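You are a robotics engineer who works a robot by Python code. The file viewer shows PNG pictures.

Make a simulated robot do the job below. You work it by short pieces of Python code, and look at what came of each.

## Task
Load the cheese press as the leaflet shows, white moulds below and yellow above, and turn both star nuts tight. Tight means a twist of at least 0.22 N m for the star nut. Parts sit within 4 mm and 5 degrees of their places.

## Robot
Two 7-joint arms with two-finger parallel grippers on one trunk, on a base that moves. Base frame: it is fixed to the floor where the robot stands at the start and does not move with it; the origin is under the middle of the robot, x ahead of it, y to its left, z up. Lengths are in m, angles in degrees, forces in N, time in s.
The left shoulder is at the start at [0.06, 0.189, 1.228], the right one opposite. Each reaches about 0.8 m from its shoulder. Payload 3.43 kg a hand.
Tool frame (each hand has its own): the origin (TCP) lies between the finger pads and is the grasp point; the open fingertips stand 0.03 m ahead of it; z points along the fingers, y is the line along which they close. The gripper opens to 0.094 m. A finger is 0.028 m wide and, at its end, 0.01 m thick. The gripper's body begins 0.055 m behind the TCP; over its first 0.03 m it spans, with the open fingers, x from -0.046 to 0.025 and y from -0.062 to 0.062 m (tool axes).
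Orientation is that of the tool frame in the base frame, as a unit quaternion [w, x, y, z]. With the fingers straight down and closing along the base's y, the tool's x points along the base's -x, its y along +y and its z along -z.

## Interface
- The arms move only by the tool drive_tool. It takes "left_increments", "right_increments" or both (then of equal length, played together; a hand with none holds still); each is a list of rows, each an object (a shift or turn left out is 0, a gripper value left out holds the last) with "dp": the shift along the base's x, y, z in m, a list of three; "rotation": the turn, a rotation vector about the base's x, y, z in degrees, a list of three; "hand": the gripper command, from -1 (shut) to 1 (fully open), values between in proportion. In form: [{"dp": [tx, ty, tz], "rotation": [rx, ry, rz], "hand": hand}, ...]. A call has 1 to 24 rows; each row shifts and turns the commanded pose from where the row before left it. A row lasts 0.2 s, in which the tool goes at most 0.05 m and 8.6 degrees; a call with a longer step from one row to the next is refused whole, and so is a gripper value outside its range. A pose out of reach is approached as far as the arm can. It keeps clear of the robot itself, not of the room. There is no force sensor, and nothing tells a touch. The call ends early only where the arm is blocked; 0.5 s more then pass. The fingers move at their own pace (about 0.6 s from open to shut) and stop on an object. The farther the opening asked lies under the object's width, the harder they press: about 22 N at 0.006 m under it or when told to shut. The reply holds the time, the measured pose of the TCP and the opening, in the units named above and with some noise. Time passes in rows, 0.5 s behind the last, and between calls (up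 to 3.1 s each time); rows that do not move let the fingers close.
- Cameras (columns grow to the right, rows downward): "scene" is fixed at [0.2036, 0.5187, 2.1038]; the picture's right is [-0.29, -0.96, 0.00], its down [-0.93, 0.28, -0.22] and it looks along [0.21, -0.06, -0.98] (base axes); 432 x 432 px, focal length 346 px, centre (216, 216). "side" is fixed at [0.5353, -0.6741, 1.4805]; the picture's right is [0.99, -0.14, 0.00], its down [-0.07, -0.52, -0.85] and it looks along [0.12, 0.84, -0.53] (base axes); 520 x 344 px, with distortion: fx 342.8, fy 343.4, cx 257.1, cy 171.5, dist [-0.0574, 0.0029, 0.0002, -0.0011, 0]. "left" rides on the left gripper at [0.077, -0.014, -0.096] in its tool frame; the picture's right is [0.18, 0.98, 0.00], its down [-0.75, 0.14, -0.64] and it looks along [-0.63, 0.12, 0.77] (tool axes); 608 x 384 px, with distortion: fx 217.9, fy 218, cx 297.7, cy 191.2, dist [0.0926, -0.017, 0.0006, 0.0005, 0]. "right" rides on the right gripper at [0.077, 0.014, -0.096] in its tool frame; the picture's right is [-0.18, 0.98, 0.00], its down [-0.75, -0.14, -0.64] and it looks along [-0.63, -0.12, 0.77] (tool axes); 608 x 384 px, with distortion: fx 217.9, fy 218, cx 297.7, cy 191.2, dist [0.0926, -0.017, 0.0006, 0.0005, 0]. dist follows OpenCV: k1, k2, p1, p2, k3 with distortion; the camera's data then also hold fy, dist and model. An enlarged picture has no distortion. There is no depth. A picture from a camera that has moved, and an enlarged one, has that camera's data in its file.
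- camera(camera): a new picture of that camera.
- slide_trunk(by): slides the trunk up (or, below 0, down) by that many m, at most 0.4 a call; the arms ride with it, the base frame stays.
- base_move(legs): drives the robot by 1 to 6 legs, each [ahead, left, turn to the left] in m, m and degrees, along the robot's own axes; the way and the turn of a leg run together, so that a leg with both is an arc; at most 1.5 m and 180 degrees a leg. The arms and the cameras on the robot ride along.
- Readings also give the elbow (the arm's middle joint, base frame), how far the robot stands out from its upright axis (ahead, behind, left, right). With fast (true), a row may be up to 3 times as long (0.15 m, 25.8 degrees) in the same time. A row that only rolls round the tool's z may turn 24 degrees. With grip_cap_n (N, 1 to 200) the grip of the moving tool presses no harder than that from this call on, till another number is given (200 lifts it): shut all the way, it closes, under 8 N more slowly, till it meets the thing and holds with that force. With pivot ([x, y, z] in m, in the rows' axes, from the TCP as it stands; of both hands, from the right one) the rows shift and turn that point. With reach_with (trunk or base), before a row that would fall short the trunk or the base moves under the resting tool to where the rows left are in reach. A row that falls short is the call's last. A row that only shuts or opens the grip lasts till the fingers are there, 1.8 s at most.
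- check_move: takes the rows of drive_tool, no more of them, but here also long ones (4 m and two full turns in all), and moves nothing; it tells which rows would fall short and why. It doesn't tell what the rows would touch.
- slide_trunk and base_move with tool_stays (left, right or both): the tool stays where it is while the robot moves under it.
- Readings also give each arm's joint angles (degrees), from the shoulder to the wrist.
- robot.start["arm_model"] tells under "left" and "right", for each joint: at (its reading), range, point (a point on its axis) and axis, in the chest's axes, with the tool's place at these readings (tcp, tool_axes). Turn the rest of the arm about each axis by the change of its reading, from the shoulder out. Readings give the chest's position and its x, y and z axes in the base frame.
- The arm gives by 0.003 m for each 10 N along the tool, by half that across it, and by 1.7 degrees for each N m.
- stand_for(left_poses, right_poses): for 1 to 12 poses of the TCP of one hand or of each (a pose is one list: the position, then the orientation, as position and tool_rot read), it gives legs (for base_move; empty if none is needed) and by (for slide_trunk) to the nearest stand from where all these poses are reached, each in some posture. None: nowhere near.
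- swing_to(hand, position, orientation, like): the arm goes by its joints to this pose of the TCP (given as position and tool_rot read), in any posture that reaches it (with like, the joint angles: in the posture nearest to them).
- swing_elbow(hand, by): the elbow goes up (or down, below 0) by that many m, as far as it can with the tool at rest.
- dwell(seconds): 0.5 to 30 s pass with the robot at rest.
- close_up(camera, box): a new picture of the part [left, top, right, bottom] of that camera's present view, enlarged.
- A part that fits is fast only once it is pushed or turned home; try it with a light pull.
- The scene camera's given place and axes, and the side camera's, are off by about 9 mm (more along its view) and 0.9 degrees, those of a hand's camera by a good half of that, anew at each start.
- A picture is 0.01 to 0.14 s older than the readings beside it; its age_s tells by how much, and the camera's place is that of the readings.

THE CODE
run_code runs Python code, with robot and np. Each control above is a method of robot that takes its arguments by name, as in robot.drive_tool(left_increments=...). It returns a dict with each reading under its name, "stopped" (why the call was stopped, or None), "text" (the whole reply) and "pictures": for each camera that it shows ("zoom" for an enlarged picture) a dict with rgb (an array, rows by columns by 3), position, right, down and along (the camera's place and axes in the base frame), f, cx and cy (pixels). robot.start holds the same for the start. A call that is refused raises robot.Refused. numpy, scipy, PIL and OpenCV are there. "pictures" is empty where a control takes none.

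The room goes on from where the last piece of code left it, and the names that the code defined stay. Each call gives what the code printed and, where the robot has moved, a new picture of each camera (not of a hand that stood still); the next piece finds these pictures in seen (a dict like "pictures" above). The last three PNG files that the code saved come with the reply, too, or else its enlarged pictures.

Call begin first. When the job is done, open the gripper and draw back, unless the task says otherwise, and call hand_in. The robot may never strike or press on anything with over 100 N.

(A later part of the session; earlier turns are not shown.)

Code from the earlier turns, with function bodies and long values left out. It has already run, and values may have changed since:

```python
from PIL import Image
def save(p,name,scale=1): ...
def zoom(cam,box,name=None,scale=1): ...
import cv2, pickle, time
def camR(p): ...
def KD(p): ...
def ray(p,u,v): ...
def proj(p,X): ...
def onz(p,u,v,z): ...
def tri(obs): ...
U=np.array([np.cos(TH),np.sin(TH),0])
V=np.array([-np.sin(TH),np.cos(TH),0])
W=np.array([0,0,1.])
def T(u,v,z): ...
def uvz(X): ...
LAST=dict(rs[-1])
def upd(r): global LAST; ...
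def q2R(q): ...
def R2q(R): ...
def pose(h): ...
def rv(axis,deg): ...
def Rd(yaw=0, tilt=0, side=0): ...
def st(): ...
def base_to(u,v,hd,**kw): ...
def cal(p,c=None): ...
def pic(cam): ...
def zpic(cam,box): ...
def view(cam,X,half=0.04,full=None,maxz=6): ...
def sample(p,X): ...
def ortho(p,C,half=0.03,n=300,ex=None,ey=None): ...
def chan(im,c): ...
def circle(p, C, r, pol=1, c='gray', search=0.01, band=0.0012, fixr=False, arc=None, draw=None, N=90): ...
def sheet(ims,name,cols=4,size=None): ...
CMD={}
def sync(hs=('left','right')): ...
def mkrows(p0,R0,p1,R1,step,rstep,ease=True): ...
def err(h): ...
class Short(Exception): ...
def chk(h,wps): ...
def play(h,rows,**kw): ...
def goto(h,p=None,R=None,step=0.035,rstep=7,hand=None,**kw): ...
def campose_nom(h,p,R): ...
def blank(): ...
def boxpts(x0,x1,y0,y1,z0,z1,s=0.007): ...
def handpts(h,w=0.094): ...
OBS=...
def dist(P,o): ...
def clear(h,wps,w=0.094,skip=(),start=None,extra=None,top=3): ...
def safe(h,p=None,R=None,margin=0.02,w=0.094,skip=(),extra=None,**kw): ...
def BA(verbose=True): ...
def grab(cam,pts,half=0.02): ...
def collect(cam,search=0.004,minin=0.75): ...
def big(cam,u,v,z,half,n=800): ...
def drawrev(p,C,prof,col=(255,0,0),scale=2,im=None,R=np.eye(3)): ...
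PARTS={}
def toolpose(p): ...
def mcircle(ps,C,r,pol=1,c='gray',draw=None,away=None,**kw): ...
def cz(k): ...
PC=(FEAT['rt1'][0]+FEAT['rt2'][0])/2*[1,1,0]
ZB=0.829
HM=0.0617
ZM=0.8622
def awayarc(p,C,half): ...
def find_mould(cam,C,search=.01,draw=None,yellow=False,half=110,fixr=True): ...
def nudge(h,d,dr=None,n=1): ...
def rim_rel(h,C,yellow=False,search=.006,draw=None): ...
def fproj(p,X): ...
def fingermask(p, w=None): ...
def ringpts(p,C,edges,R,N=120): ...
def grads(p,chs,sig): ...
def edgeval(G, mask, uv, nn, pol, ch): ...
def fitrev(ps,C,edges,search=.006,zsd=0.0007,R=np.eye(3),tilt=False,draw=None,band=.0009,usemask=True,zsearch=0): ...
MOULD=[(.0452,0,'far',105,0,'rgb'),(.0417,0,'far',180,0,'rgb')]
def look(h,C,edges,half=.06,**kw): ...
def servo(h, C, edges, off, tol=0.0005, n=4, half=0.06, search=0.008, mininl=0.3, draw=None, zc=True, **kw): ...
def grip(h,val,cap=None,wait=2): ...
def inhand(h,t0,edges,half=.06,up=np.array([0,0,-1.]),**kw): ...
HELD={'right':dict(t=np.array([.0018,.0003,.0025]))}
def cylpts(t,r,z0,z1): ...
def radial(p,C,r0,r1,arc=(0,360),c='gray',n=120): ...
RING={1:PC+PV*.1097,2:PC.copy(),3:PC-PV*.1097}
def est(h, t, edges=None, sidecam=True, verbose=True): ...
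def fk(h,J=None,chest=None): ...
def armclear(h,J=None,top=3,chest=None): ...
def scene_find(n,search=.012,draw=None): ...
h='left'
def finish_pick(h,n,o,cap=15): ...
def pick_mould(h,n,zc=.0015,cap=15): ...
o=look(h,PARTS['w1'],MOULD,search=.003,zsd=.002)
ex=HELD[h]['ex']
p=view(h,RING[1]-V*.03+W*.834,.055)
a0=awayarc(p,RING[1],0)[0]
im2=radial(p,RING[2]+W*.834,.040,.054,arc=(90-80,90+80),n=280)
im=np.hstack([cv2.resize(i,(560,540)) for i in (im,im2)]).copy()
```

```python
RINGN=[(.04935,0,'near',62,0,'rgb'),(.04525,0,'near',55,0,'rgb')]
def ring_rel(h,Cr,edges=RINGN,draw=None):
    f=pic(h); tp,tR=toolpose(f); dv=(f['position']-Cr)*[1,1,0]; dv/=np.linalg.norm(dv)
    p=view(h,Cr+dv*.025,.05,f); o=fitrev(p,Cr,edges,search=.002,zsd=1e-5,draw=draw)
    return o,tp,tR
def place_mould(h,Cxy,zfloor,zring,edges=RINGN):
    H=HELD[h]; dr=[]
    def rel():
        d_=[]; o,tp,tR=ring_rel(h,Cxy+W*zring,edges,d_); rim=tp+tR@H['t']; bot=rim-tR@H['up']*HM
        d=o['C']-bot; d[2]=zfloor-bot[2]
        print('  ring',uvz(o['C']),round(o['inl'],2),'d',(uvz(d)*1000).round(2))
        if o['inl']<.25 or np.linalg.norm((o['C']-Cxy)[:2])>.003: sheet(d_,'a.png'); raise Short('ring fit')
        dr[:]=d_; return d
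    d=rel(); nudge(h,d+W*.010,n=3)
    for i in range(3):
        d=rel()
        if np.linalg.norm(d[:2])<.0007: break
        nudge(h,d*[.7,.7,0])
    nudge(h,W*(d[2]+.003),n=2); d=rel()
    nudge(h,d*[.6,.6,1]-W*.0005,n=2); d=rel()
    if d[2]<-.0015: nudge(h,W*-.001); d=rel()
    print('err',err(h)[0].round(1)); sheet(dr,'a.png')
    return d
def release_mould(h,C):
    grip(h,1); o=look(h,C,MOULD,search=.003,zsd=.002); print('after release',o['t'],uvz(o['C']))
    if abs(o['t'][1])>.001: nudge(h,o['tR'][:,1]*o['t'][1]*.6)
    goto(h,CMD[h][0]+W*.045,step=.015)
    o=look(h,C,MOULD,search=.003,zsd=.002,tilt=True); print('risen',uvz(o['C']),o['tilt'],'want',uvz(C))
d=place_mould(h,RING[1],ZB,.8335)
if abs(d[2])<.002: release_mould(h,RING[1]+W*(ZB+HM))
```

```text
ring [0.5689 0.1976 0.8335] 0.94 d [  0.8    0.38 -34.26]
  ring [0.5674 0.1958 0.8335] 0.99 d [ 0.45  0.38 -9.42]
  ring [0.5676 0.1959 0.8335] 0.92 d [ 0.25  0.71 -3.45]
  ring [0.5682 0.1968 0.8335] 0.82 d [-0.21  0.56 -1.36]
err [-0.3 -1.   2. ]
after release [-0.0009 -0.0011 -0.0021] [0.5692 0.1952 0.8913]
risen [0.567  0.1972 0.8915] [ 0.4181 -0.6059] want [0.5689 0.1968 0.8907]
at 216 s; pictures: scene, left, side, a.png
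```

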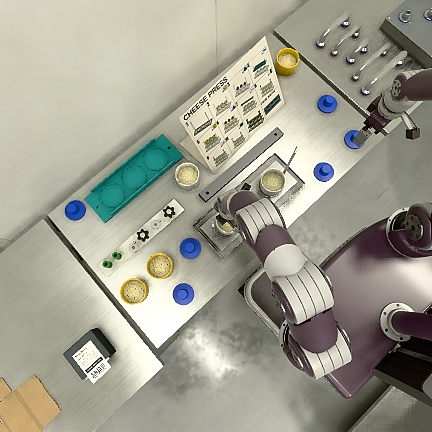

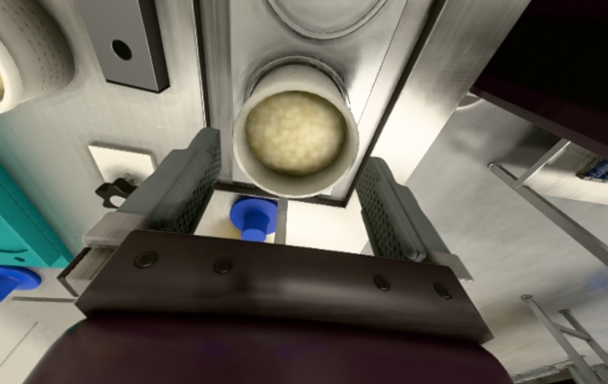

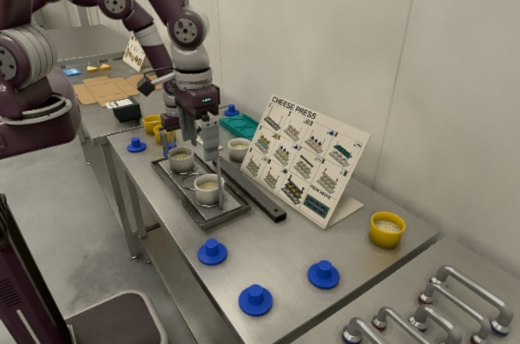

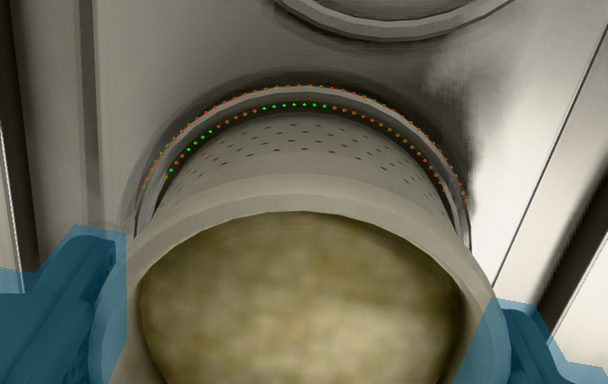

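```python
ZB=.8297
OBS['m1']=('cyl',RING[1],.0455,ZB,ZB+HM)
safe(h,CMD[h][0]-V*.03+W*.03,margin=.01); safe(h,CMD[h][0]*[1,1,0]+W*1.22,margin=.01)
safe(h,T(.48,.38,1.22),Rd(0))
safe('right',T(.36,-.28,1.25),Rd(0))
def resync():
    # after a base or trunk move: average the TCP reading and the hand camera's pose
    for h in ('left','right'):
        tp,tR=toolpose(pic(h)); p,R=pose(h); CMD[h]=((2*tp+p)/3,tR)
base_to(.145,.0,0); upd(robot.slide_trunk(by=-.05)); resync(); st()
for n in ['w2']:
    o=scene_find(n); print(n,uvz(o['C']),o['inl'])
o=fitrev(view('scene',RING[1]+W*.8914,.06),RING[1]+W*.8914,MOULD,search=.003,zsd=1e-5); print(uvz(o['C']),o['inl'])
o=fitrev(view('scene',RING[3]+W*.8914,.06),RING[3]+W*.8914,MOULD,search=.003,zsd=1e-5); print(uvz(o['C']),o['inl'])
OBS['teal']=('box',(.889,.14,.8),(1.017,.54,.837)); OBS['bar']=('box',(.688,-.205,.8),(.728,.196,.826)); OBS['rack']=('box',(.725,.29,.8),(.775,.66,.846))
for y,t in [(0,25),(15,25),(-15,25),(30,20),(0,20)]:
    print(y,t,clear(h,[(PARTS['w2']+W*.002,Rd(y,t))],start=(PARTS['w2']+W*.2,Rd(y,t)),top=5), chk(h,[(PARTS['w2']*[1,1,0]-U*.06+W*1.15,Rd(y,t)),(PARTS['w2']+W*.002,Rd(y,t))])['text'][:150])
blank()
```

```text
left uvz [0.5005 0.2571 1.1695] z [ 0.003 -0.003 -1.   ] y [-0.003  1.    -0.003] w 0.0941 J [13.2, -6.3, 41.0, 105.8, 0.2, 39.3, -13.3]
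right uvz [ 0.382  -0.4006  1.2004] z [ 0.  0. -1.] y [0.001 1.    0.   ] w 0.0936 J [50.8, -5.9, 25.9, 119.3, 0.0, 40.6, -50.6]
base uv [ 0.1475 -0.0021] hd 0.4 chest z 1.2933 out [0.402, 0.249, 0.319, 0.463] t 228.3
w2 [0.8068 0.1869 0.8622] 0.5684210526315789
[0.5688 0.1971 0.8914] 0.26842105263157895
[ 0.5675 -0.0244  0.8914] 0.6157894736842106
0 25 [('w2', 0.0015), ('leaf', 0.0197), ('table', 0.0311), ('rack', 0.0451), ('m1', 0.0519)] every row is in reach
15 25 [('w2', 0.0015), ('leaf', 0.0169), ('table', 0.0311), ('teal', 0.0445), ('rack', 0.0466)] every row is in reach
-15 25 [('w2', 0.0015), ('leaf', 0.0197), ('table', 0.0311), ('teal', 0.0444), ('m1', 0.0481)] every row is in reach
30 20 [('w2', 0.0015), ('leaf', 0.0132), ('table', 0.0312), ('teal', 0.0347), ('rack', 0.0471)] every row is in reach
0 20 [('w2', 0.0015), ('leaf', 0.0196), ('table', 0.0312), ('rack', 0.0453), ('teal', 0.06)] every row is in reach
at 228 s; pictures: scene, right, left, side, a.png
```

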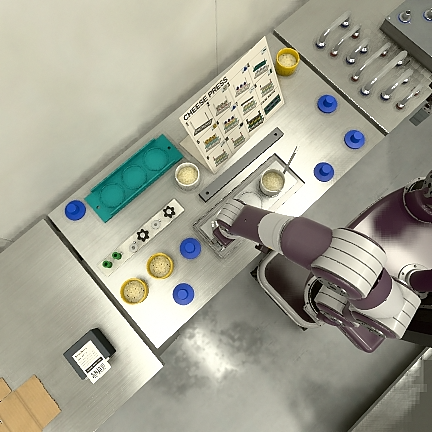

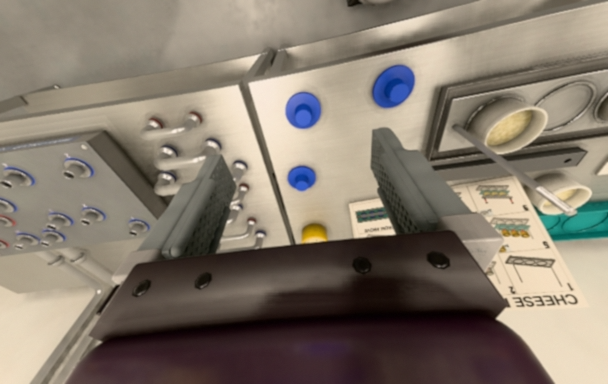

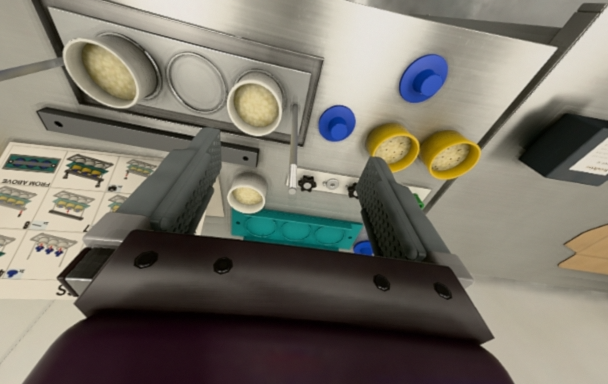

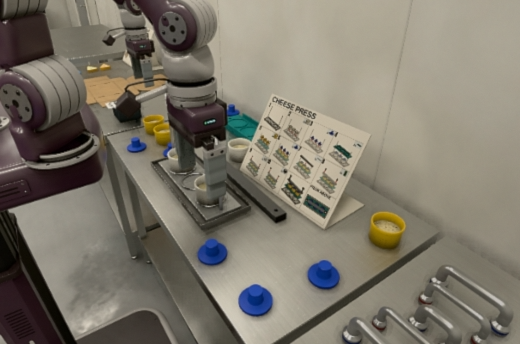

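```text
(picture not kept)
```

```python
PARTS['w2']=T(.8068,.1869,ZM)
safe(h,T(.70,.19,1.16),Rd(0,20)); print(armclear(h))
safe(h,PARTS['w2']+W*.14,Rd(0,20),margin=.012); print(armclear(h))
safe(h,PARTS['w2']+W*.06,step=.02,margin=.012); print(armclear(h))
pick_mould(h,'w2'); st(); print(armclear(h))
```

```text
[('rod1', 0.241), ('rod2', 0.346), ('leaf', 0.363)]
[('rod1', 0.162), ('leaf', 0.182), ('m1', 0.286)]
[('rod1', 0.112), ('leaf', 0.143), ('w2', 0.212)]
  servo [ -1.63   0.7  -17.97] inl 0.82 at [0.8056 0.1874 0.8628]
  servo [ 0.03 -0.32 -1.02] inl 0.86 at [0.8052 0.1855 0.8638]
0 [ 9.64  0.1  25.97] 0.76 [0.8057 0.1858 0.8637] [-0.4 -1.  -0.2]
1 [ 4.16  0.46 14.27] 0.7 [0.8043 0.187  0.8641] [ 0.5 -0.7 -0.6]
2 [ 2.03 -0.53 -2.44] 0.4 [0.8034 0.1859 0.865 ] [ 0.3 -1.1 -2.2]
width 0.09
in hand [ 0.0023 -0.0013 -0.0025] [ 0.0031 -0.0014 -0.0036] 0.39 [-0.3516 -0.0006 -0.9361] [-0.3427  0.0021 -0.9395] 0.09
left uvz [0.8074 0.1873 0.8937] z [ 0.341  0.006 -0.94 ] y [-0.005  1.     0.005] w 0.09 J [-0.5, 82.8, 18.2, 32.2, -0.6, 26.7, 0.9]
right uvz [ 0.3826 -0.4003  1.1997] z [-0.002  0.    -1.   ] y [0.001 1.    0.   ] w 0.0936 J [51.0, -6.0, 25.9, 119.5, 0.1, 40.6, -50.9]
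base uv [ 0.1475 -0.0022] hd 0.4 chest z 1.2916 out [0.683, 0.249, 0.263, 0.463] t 241.6
[('rod1', 0.096), ('leaf', 0.132), ('m1', 0.191)]
at 242 s; pictures: scene, left, side, a.png
```

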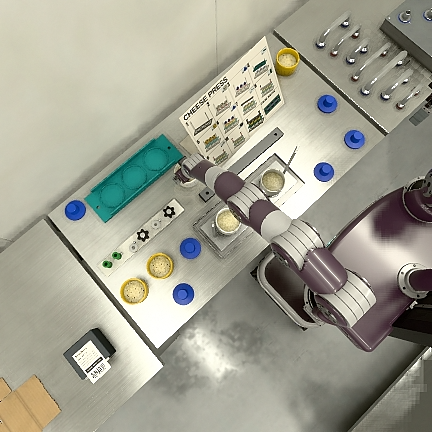

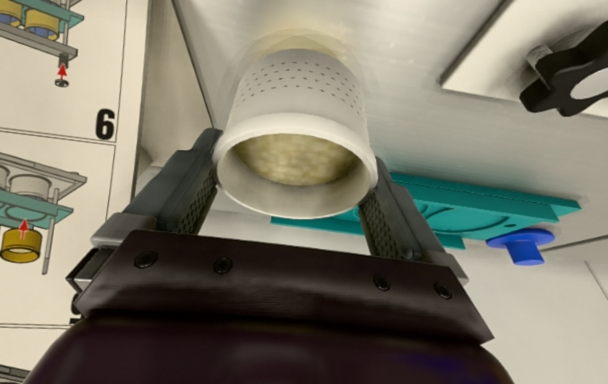

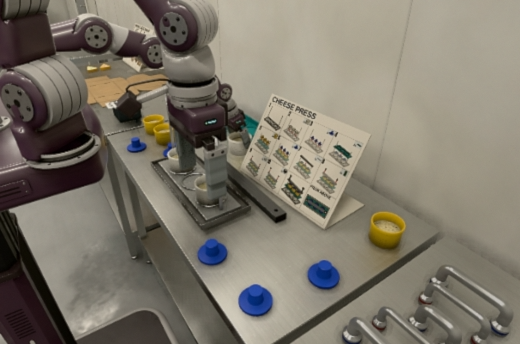

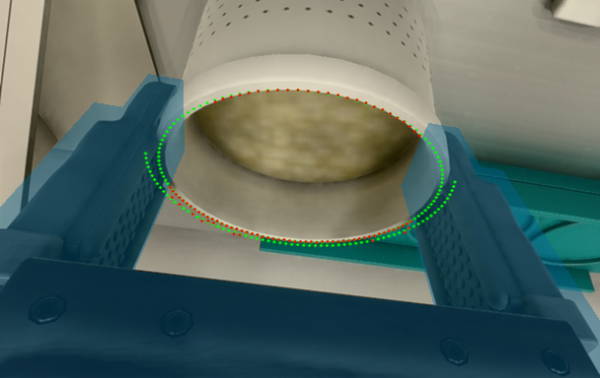

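```python
HELD[h]['t']=np.array([.0005,-.0007,.001]); ex=HELD[h]['ex']
safe(h,CMD[h][0]+W*.10,extra=ex,margin=.01)
safe(h,T(.72,.16,1.16),extra=ex,margin=.01)
safe(h,RING[2]+W*1.17,Rd(-90,20),extra=ex); print(armclear(h))
safe(h,RING[2]+W*.975,extra=ex,margin=.01); print(armclear(h)); st()
C=est(h,HELD[h]['t'])
for c,n in zip(['side','scene','right'],'abc'):
    p=view(c,C-W*.04,.08); Image.fromarray(drawrev(p,C,[(.0452,0),(.0417,0),(.043,-HM)])).save(n+'.png')
```

```text
[('rod1', 0.254), ('rod2', 0.326), ('leaf', 0.41)]
[('rod1', 0.093), ('rod2', 0.216), ('m1', 0.237)]
left uvz [0.5687 0.0867 0.9756] z [ 0.001 -0.34  -0.94 ] y [ 1.     0.005 -0.001] w 0.0905 J [-5.2, 25.5, 63.1, 69.4, 46.4, 28.0, -127.2]
right uvz [ 0.3827 -0.4006  1.1995] z [-0.002  0.002 -1.   ] y [0.001 1.    0.002] w 0.0936 J [50.8, -5.8, 25.9, 119.3, 0.0, 40.6, -50.6]
base uv [ 0.1475 -0.0021] hd 0.4 chest z 1.2935 out [0.482, 0.249, 0.263, 0.463] t 250.3
  est [0.5677 0.085  0.9735] cam [0.5675 0.084  0.973 ] tcp [0.568  0.0868 0.9745] 
Traceback (most recent call last):
  File "code42", line 9, in <module>
    p=view(c,C-W*.04,.08); Image.fromarray(drawrev(p,C,[(.0452,0),(.0417,0),(.043,-HM)])).save(n+'.png')
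                                           ~~~~~~~^^^^^^^^^^^^^^^^^^^^^^^^^^^^^^^^^^^^^^
  File "code20", line 9, in drawrev
    if im is None: im=cv2.resize(p['rgb'],None,fx=scale,fy=scale,interpolation=cv2.INTER_CUBIC)
                                 ~^^^^^^^
TypeError: 'NoneType' object is not subscriptable
at 250 s; pictures: scene, left, side, a.png, b.png
```

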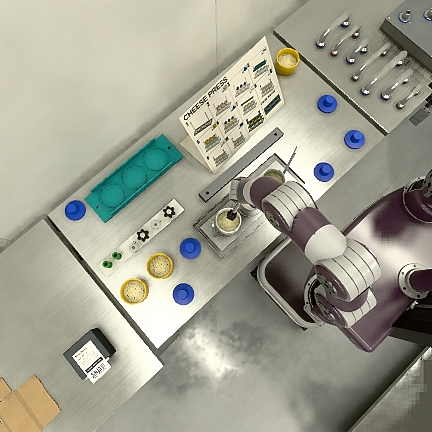

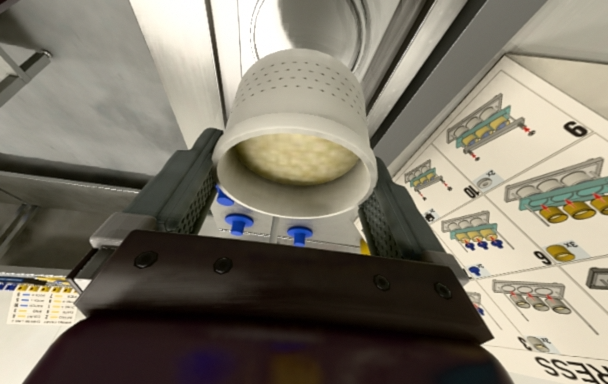

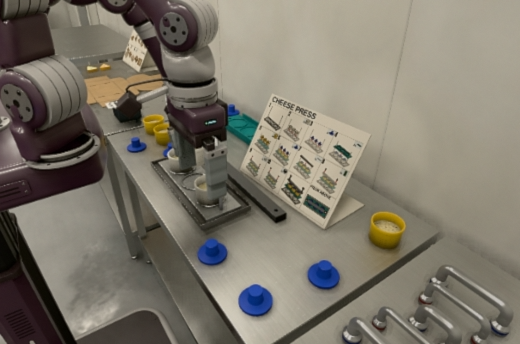

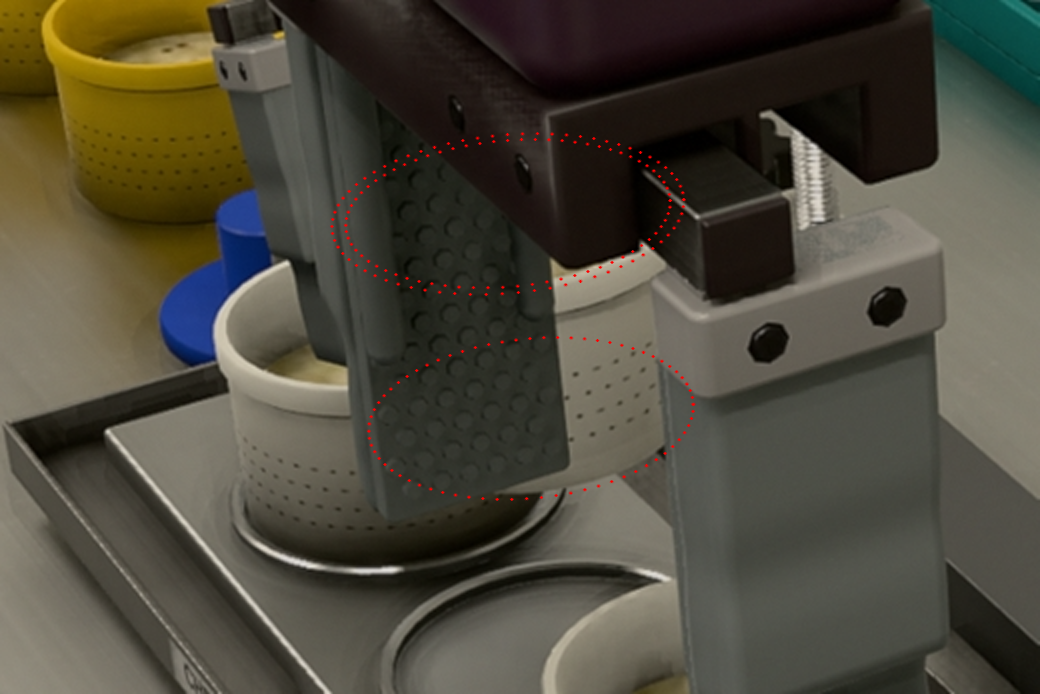

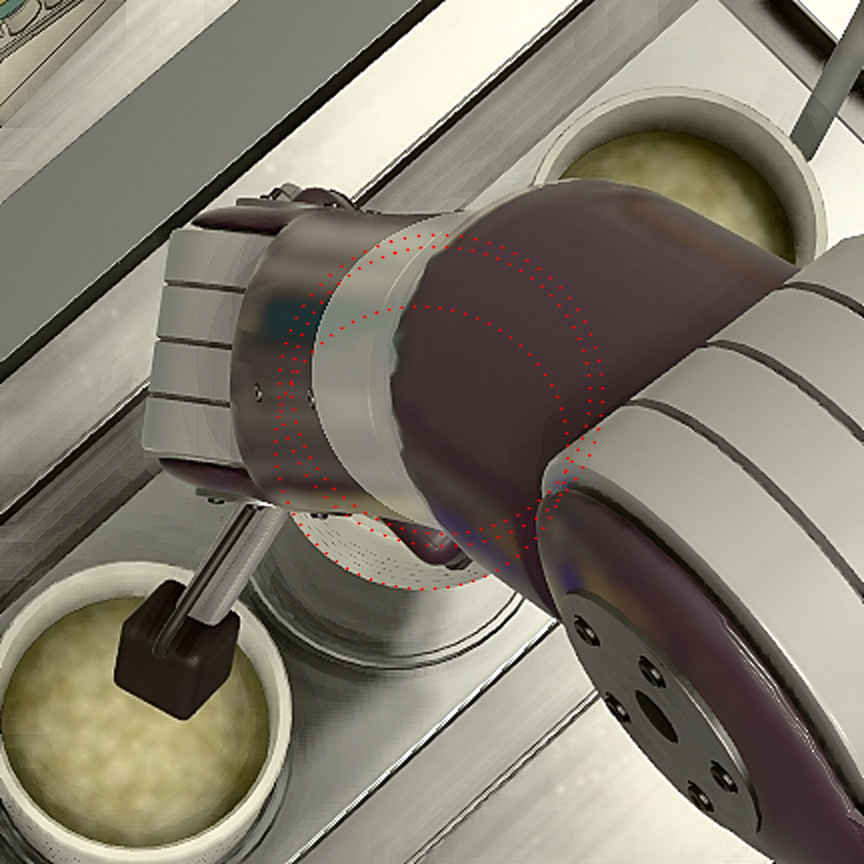

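```python
safe('right',T(.30,-.42,1.02),Rd(0))
C=est(h,HELD[h]['t'])
ps=[view('side',C-W*.03,.06),view('left',C-W*.03,.06)]
for rb in (.042,.0425,.043,.0435):
    MB=[(.0417,0,'near',70,0,'rgb'),(.0452,0,'far',60,0,'rgb'),(rb,-HM,'near',60,0,'rgb')]
    dr=[]; o=fitrev(ps,C,MB,search=.003,zsd=.003,tilt=True,draw=dr,zsearch=.003); tp,tR=toolpose(ps[1]); print(rb,uvz(o['C']),o['tilt'],o['inl'],tR.T@(o['C']-tp))
    if rb==.0425: sheet(dr,'a.png',1,size=1000)
```

```text
est [0.5674 0.0853 0.9748] cam [0.5675 0.0847 0.9748] tcp [0.5672 0.0866 0.9748] 
0.042 [0.5675 0.0845 0.9742] [-0.006   0.0301] 0.5873015873015873 [ 0.0005 -0.0007  0.0015]
0.0425 [0.5674 0.0845 0.9742] [-0.0231 -0.0015] 0.5317460317460317 [ 0.0005 -0.0008  0.0015]
0.043 [0.5677 0.0837 0.9737] [-0.6537  0.0567] 0.5396825396825397 [-0.0001 -0.0005  0.0023]
0.0435 [0.5678 0.0836 0.9737] [-0.6651  0.0118] 0.5317460317460317 [-0.0001 -0.0004  0.0023]
at 252 s; pictures: scene, right, side, a.png
```

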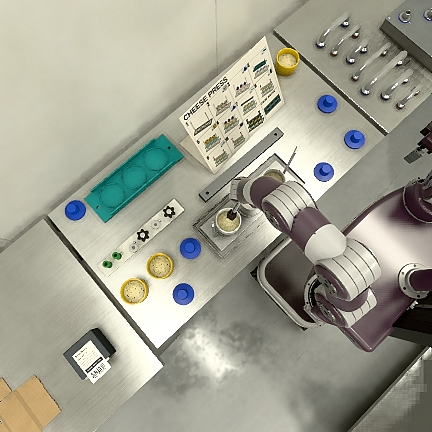

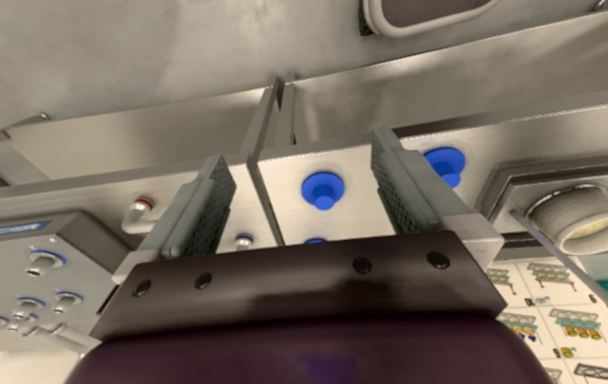

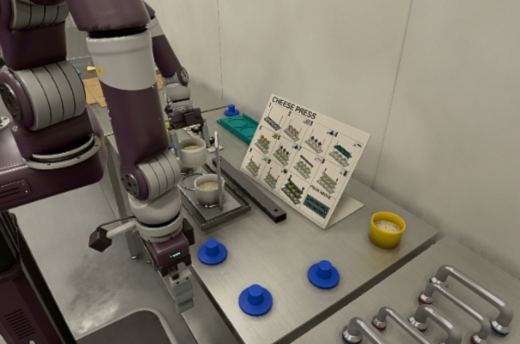

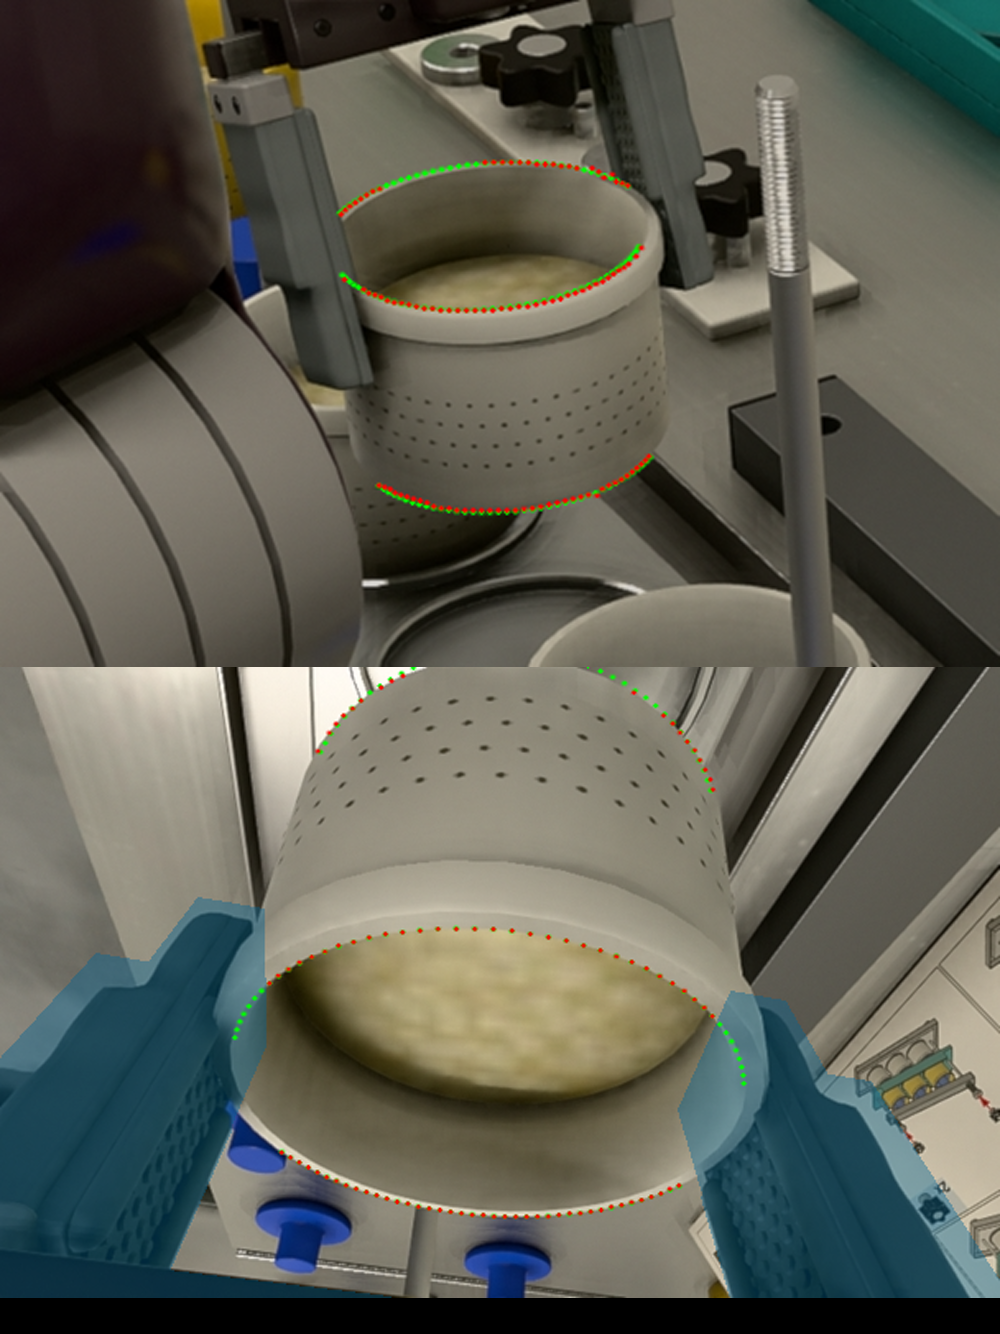

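```python
MB=[(.0417,0,'near',70,0,'rgb'),(.0452,0,'far',60,0,'rgb'),(.0422,-HM,'near',60,0,'rgb')]
MR=MB[:2]
t=HELD[h]['t']=np.array([.0005,-.0007,.0015])
tgt=RING[2]+W*(ZB+HM)
X=est(h,t,MR); nudge(h,tgt+W*.04-X,n=3)
X=est(h,t,MR); nudge(h,(tgt+W*.010-X)*[.7,.7,1],n=3)
for i in range(3):
    X=est(h,t,MR); d=tgt-X
    if np.linalg.norm(d[:2])<.0007: break
    nudge(h,d*[.6,.6,0])
nudge(h,W*(d[2]+.003),n=2); X=est(h,t,MR)
nudge(h,(tgt-X)*[.5,.5,1]-W*.0005,n=2); X=est(h,t,MR); print(err(h)[0])
if abs(X[2]-tgt[2])<.0015:
    grip(h,1); goto(h,CMD[h][0]+W*.045,step=.015)
    OBS['m2']=('cyl',RING[2],.0455,ZB,ZB+HM)
    safe(h,CMD[h][0]*[1,1,0]+W*1.17,margin=.005); safe(h,T(.45,.42,1.17),Rd(0))
    for k in (1,2,3):
        C=RING[k]+W*(ZB+HM); o=fitrev(view('scene',C,.06),C,MOULD,search=.004,zsd=1e-5); print(k,(uvz(o['C']-C)*1000).round(1),o['inl'])
    save(view('scene',PC+W*.87,.2),'a.png',2)
```

```text
est [0.5676 0.0845 0.9743] cam [0.5675 0.0845 0.9743] tcp [0.5672 0.0865 0.9743] side [0.5679 0.0834 0.9743] 0.60
  est [0.57   0.087  0.9303] cam [0.5698 0.0857 0.9308] tcp [0.5701 0.0889 0.9294] side [0.5702 0.0873 0.9303] 0.57
  est [0.5684 0.0882 0.9016] cam [0.568 0.087 0.901] tcp [0.5682 0.09   0.9027] side [0.569  0.0886 0.9017] 0.59
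  est [0.5683 0.0877 0.9016] cam [0.568  0.0873 0.9016] tcp [0.568  0.0886 0.9013] side [0.5688 0.0876 0.9017] 0.60
  est [0.5686 0.0874 0.9021] cam [0.5684 0.0872 0.9022] tcp [0.5684 0.0884 0.9018] side [0.5688 0.0871 0.9022] 0.60
  est [0.5694 0.0863 0.8952] cam [0.5694 0.0851 0.8957] tcp [0.5688 0.0879 0.8942] side [0.5698 0.0867 0.8953] 0.60
  est [0.5689 0.0866 0.8912] cam [0.5682 0.0861 0.8907] tcp [0.5699 0.087  0.8919] side [0.5689 0.0868 0.8913] 0.65
[ 1.2474 -1.9426  2.3458]
1 [ 0.   0.1 -0. ] 0.6368421052631579
2 [ 0.5 -0.3  0. ] 0.6526315789473685
3 [-1.1 -1.8  0. ] 0.5894736842105263
at 265 s; pictures: scene, left, side, a.png
```

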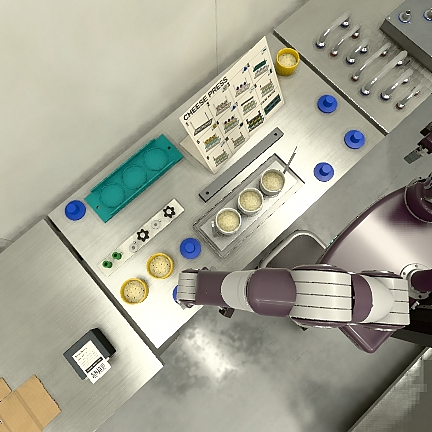

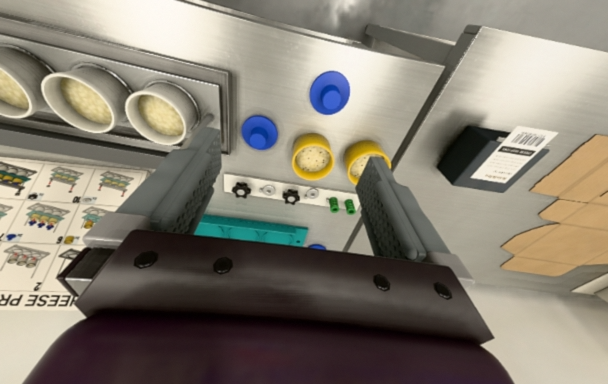

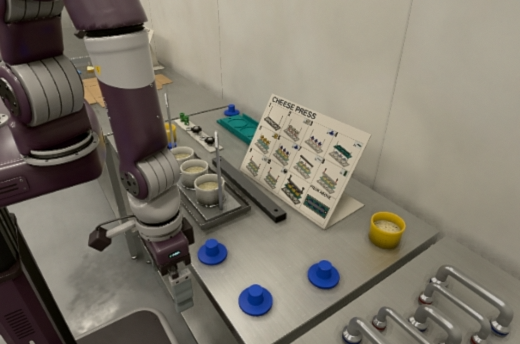

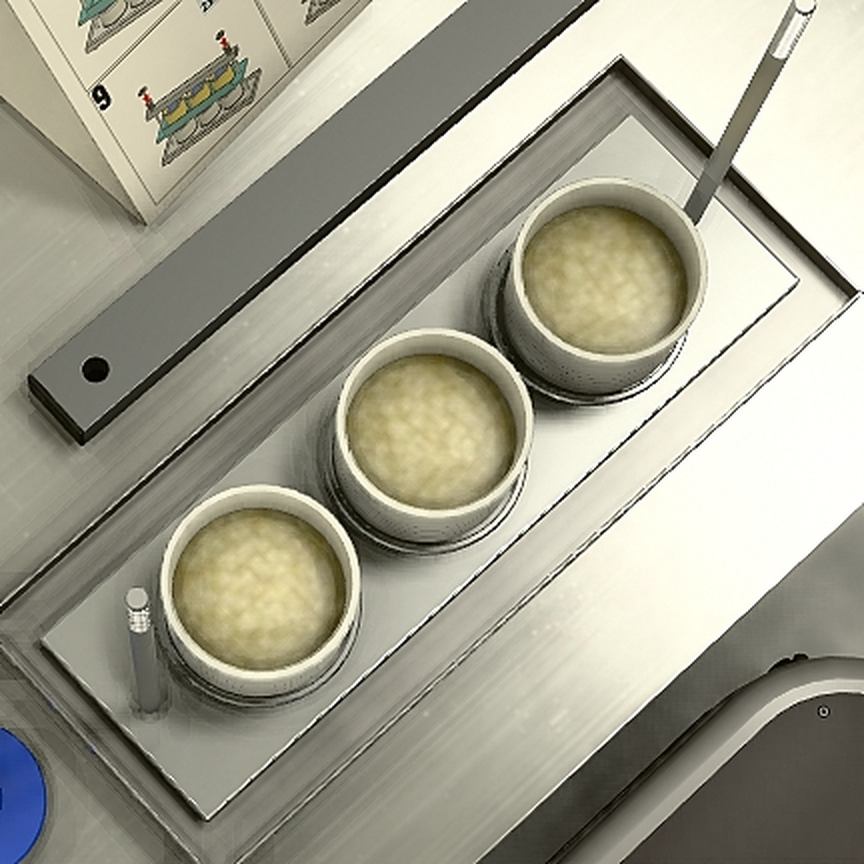

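```python
MC={k:RING[k]+W*(ZB+HM) for k in (1,2,3)}
for k in (1,2,3): MC[k]=fitrev(view('scene',MC[k],.06),MC[k],MOULD,search=.004,zsd=1e-5)['C']
dr=[]
for k in (1,2,3):
    C=MC[k]-W*.026; ps=[view(c,C,.06) for c in ['scene','side','left']]
    o=fitrev(ps if k!=1 else [ps[0],ps[2]],C,[(.0413,0,'far',45,1,'yellow')],search=.001,zsd=.01,zsearch=.008,draw=dr if k==3 else None); print(k,uvz(o['C']-MC[k])*1000,o['inl'])
C=PARTS['f5']*[1,1,0]+W*.843
ps=[view(c,C,.04) for c in ['scene','side','right']]
o=fitrev(ps,C,[(.016,0,'far',100,0,'rgb')],search=.002,zsd=.01,zsearch=.003,draw=dr); print(uvz(o['C']),uvz(C),o['inl'])
sheet(dr,'a.png',3,size=450)
Image.fromarray(drawrev(ps[1],PARTS['f5']*[1,1,0],[(.0394,.81),(.0394,.8005),(.016,o['C'][2]),(.0178,.811)])).save('b.png')
```

```text
1 [ -0.4247   1.1711 -28.5786] 0.9333333333333333
2 [ -0.0068   1.6089 -28.1233] 0.6888888888888889
3 [  0.3037   1.2867 -28.5815] 0.6
[ 0.4816 -0.4084  0.8458] [ 0.4822 -0.4071  0.843 ] 0.5757575757575758
at 265 s; pictures: a.png, b.png
```

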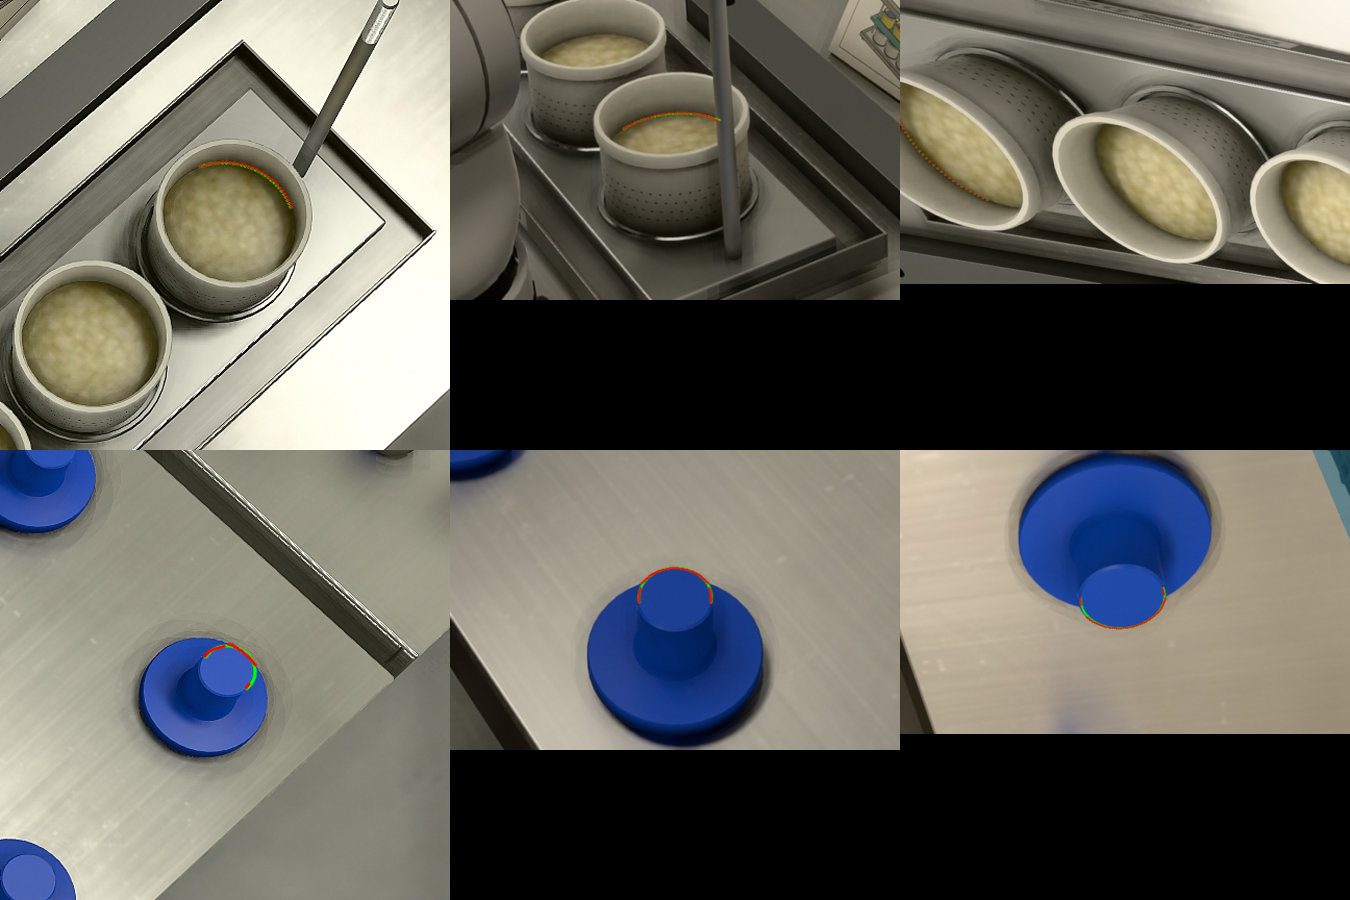

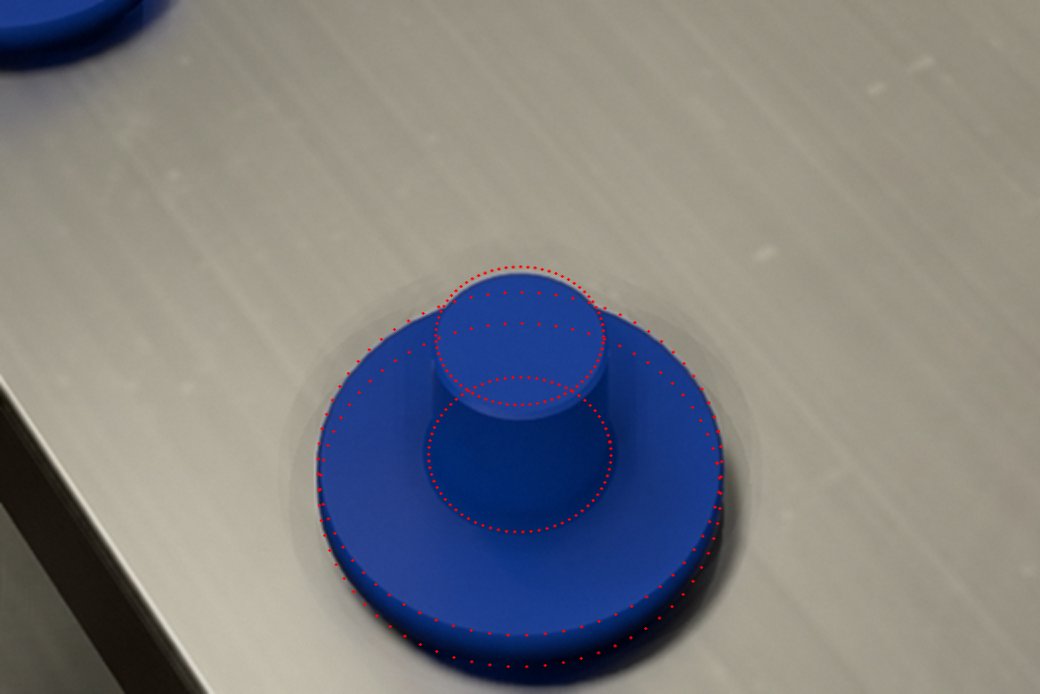

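```python
FOLL=[(.0394,0,'far',105,1,'blue'),(.0392,-.006,'near',70,1,'blue'),(.0163,.0345,'far',180,0,'rgb')]
FOLL0=FOLL[:1]
def wcmd(w): return float(np.clip(2*w/0.094-1,-1,1))
h='left'; n='f2'
safe(h,PARTS[n]*[1,1,0]+V*.02+W*1.15,Rd(-60),hand=wcmd(.056))
safe(h,PARTS[n]+W*.085,w=.056,margin=.015); print(armclear(h),LAST['left_gripper_width'])
upd(robot.dwell(seconds=1.5))
dr=[]
for e in (FOLL,FOLL0):
    o=look(h,PARTS[n],e,half=.05,draw=dr,zsd=.001); print(uvz(o['C']),o['inl'],o['t'])
sheet(dr[:1],'a.png',size=1100)
```

```text
[('rod1', 0.053), ('m1', 0.202), ('y2', 0.212)] 0.0561
[0.5968 0.3612 0.8095] 0.4576271186440678 [0.0006 0.0023 0.0854]
[0.5967 0.3613 0.8097] 0.9714285714285714 [0.0008 0.0022 0.0853]
at 272 s; pictures: scene, left, side, a.png
```

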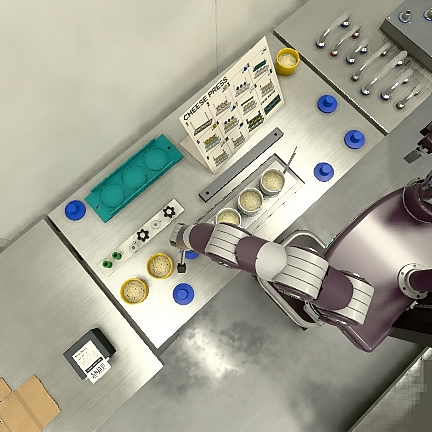

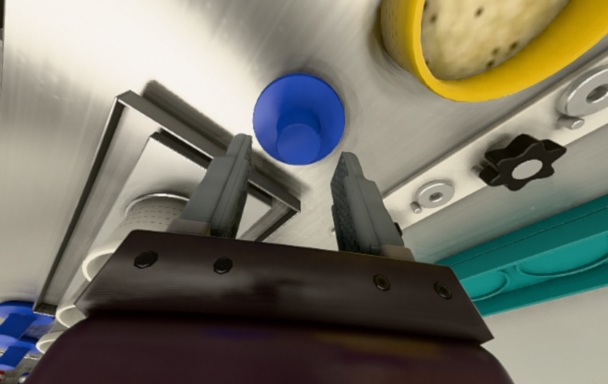

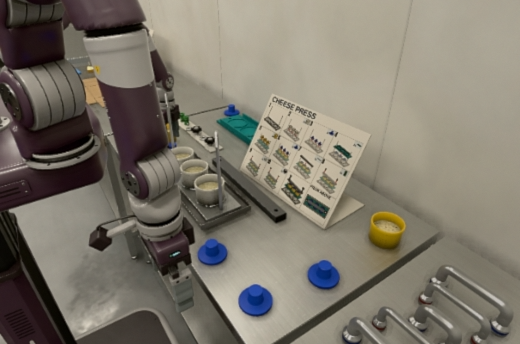

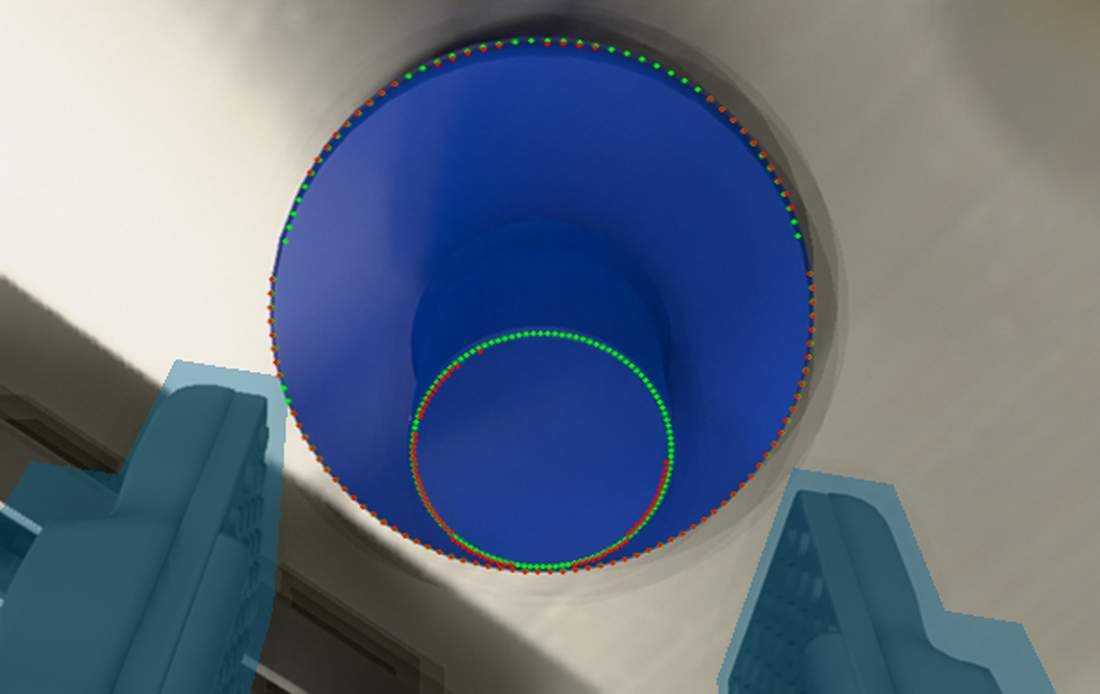

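```python
FOLLH=[(.0394,0,'far',120,1,'blue'),(.0391,-.006,'near',65,1,'blue'),(.0166,.034,'far',50,1,'blue')]
def pick_foll(h,n,cap=15,tipgap=.008):
    C=PARTS[n]; dr=[]; R=CMD[h][1]
    # offset from the disc-top centre to the TCP: finger tips (tool z=0.03) end tipgap above the disc
    low=.03*-R[2,2]+.014*abs(R[2,0]); 
    back=-R[:,2]*[1,1,0]*(.018 if abs(R[2,2])<.99 else 0)
    off=W*(tipgap+low)+back
    o=servo(h,C,FOLLH[:2],off+W*.034,zsd=.001,draw=dr,search=.01,tol=.0008,half=.05)
    nudge(h,o['C']+off-o['tp'],n=4)
    o=look(h,o['C'],FOLLH[:2],half=.05,search=.003,zsd=.001,draw=dr); d=o['C']+off-o['tp']; print('at grasp',(uvz(d)*1000).round(2),o['inl'])
    if np.linalg.norm(d)>.004: sheet(dr,'a.png',size=600); raise Short('off')
    if np.linalg.norm(d)>.001: nudge(h,d*.6); o=look(h,o['C'],FOLLH[:2],half=.05,search=.003,zsd=.001)
    t0=o['t']; up=o['tR'].T@W
    print('width',grip(h,-1,cap))
    goto(h,CMD[h][0]+W*.03,step=.015)
    o=inhand(h,t0,FOLLH,half=.05,search=.003,zsd=.0007,draw=dr,up=up); print('in hand',t0,o['t'],round(o['inl'],2),LAST[h+'_gripper_width'])
    a=np.linspace(0,2*np.pi,48,endpoint=False)
    ex=np.vstack([np.c_[.04*np.cos(a),.04*np.sin(a),z+0*a] for z in (-.01,0)])@o['tR']+o['t']
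    HELD[h]=dict(t=o['t'],up=up,ex=ex); OBS.pop(n,None);OBS.pop(n+'k',None); sheet(dr,'a.png',size=450)
pick_foll(h,n); print(armclear(h))
ex=HELD[h]['ex']; kw=dict(extra=ex,w=.035)
safe(h,CMD[h][0]*[1,1,0]+W*1.17,margin=.015,**kw)
safe(h,MC[1]*[1,1,0]-V*.025+W*1.17,Rd(90),**kw)
safe(h,MC[1]-V*.025+W*.10,margin=.015,**kw); safe(h,MC[1]+W*.065,margin=.012,**kw); print(armclear(h))
save(view(h,MC[1],.06),'b.png',1.6)
```

```text
servo [  1.14   1.93 -13.11] inl 0.76 at [0.5966 0.3614 0.8099]
  servo [-0.13  0.12  0.79] inl 0.6 at [0.5956 0.3612 0.8111]
at grasp [-0.53  0.04 -0.25] 0.3252032520325203
width 0.0331
in hand [ 0.0003 -0.0003  0.0383] [ 0.0001 -0.0008  0.0385] 0.55 0.0331
[('rod1', 0.049), ('m1', 0.188), ('y2', 0.197)]
[('rod1', 0.061), ('m1', 0.232), ('m2', 0.238)]
at 288 s; pictures: scene, left, side, a.png, b.png
```

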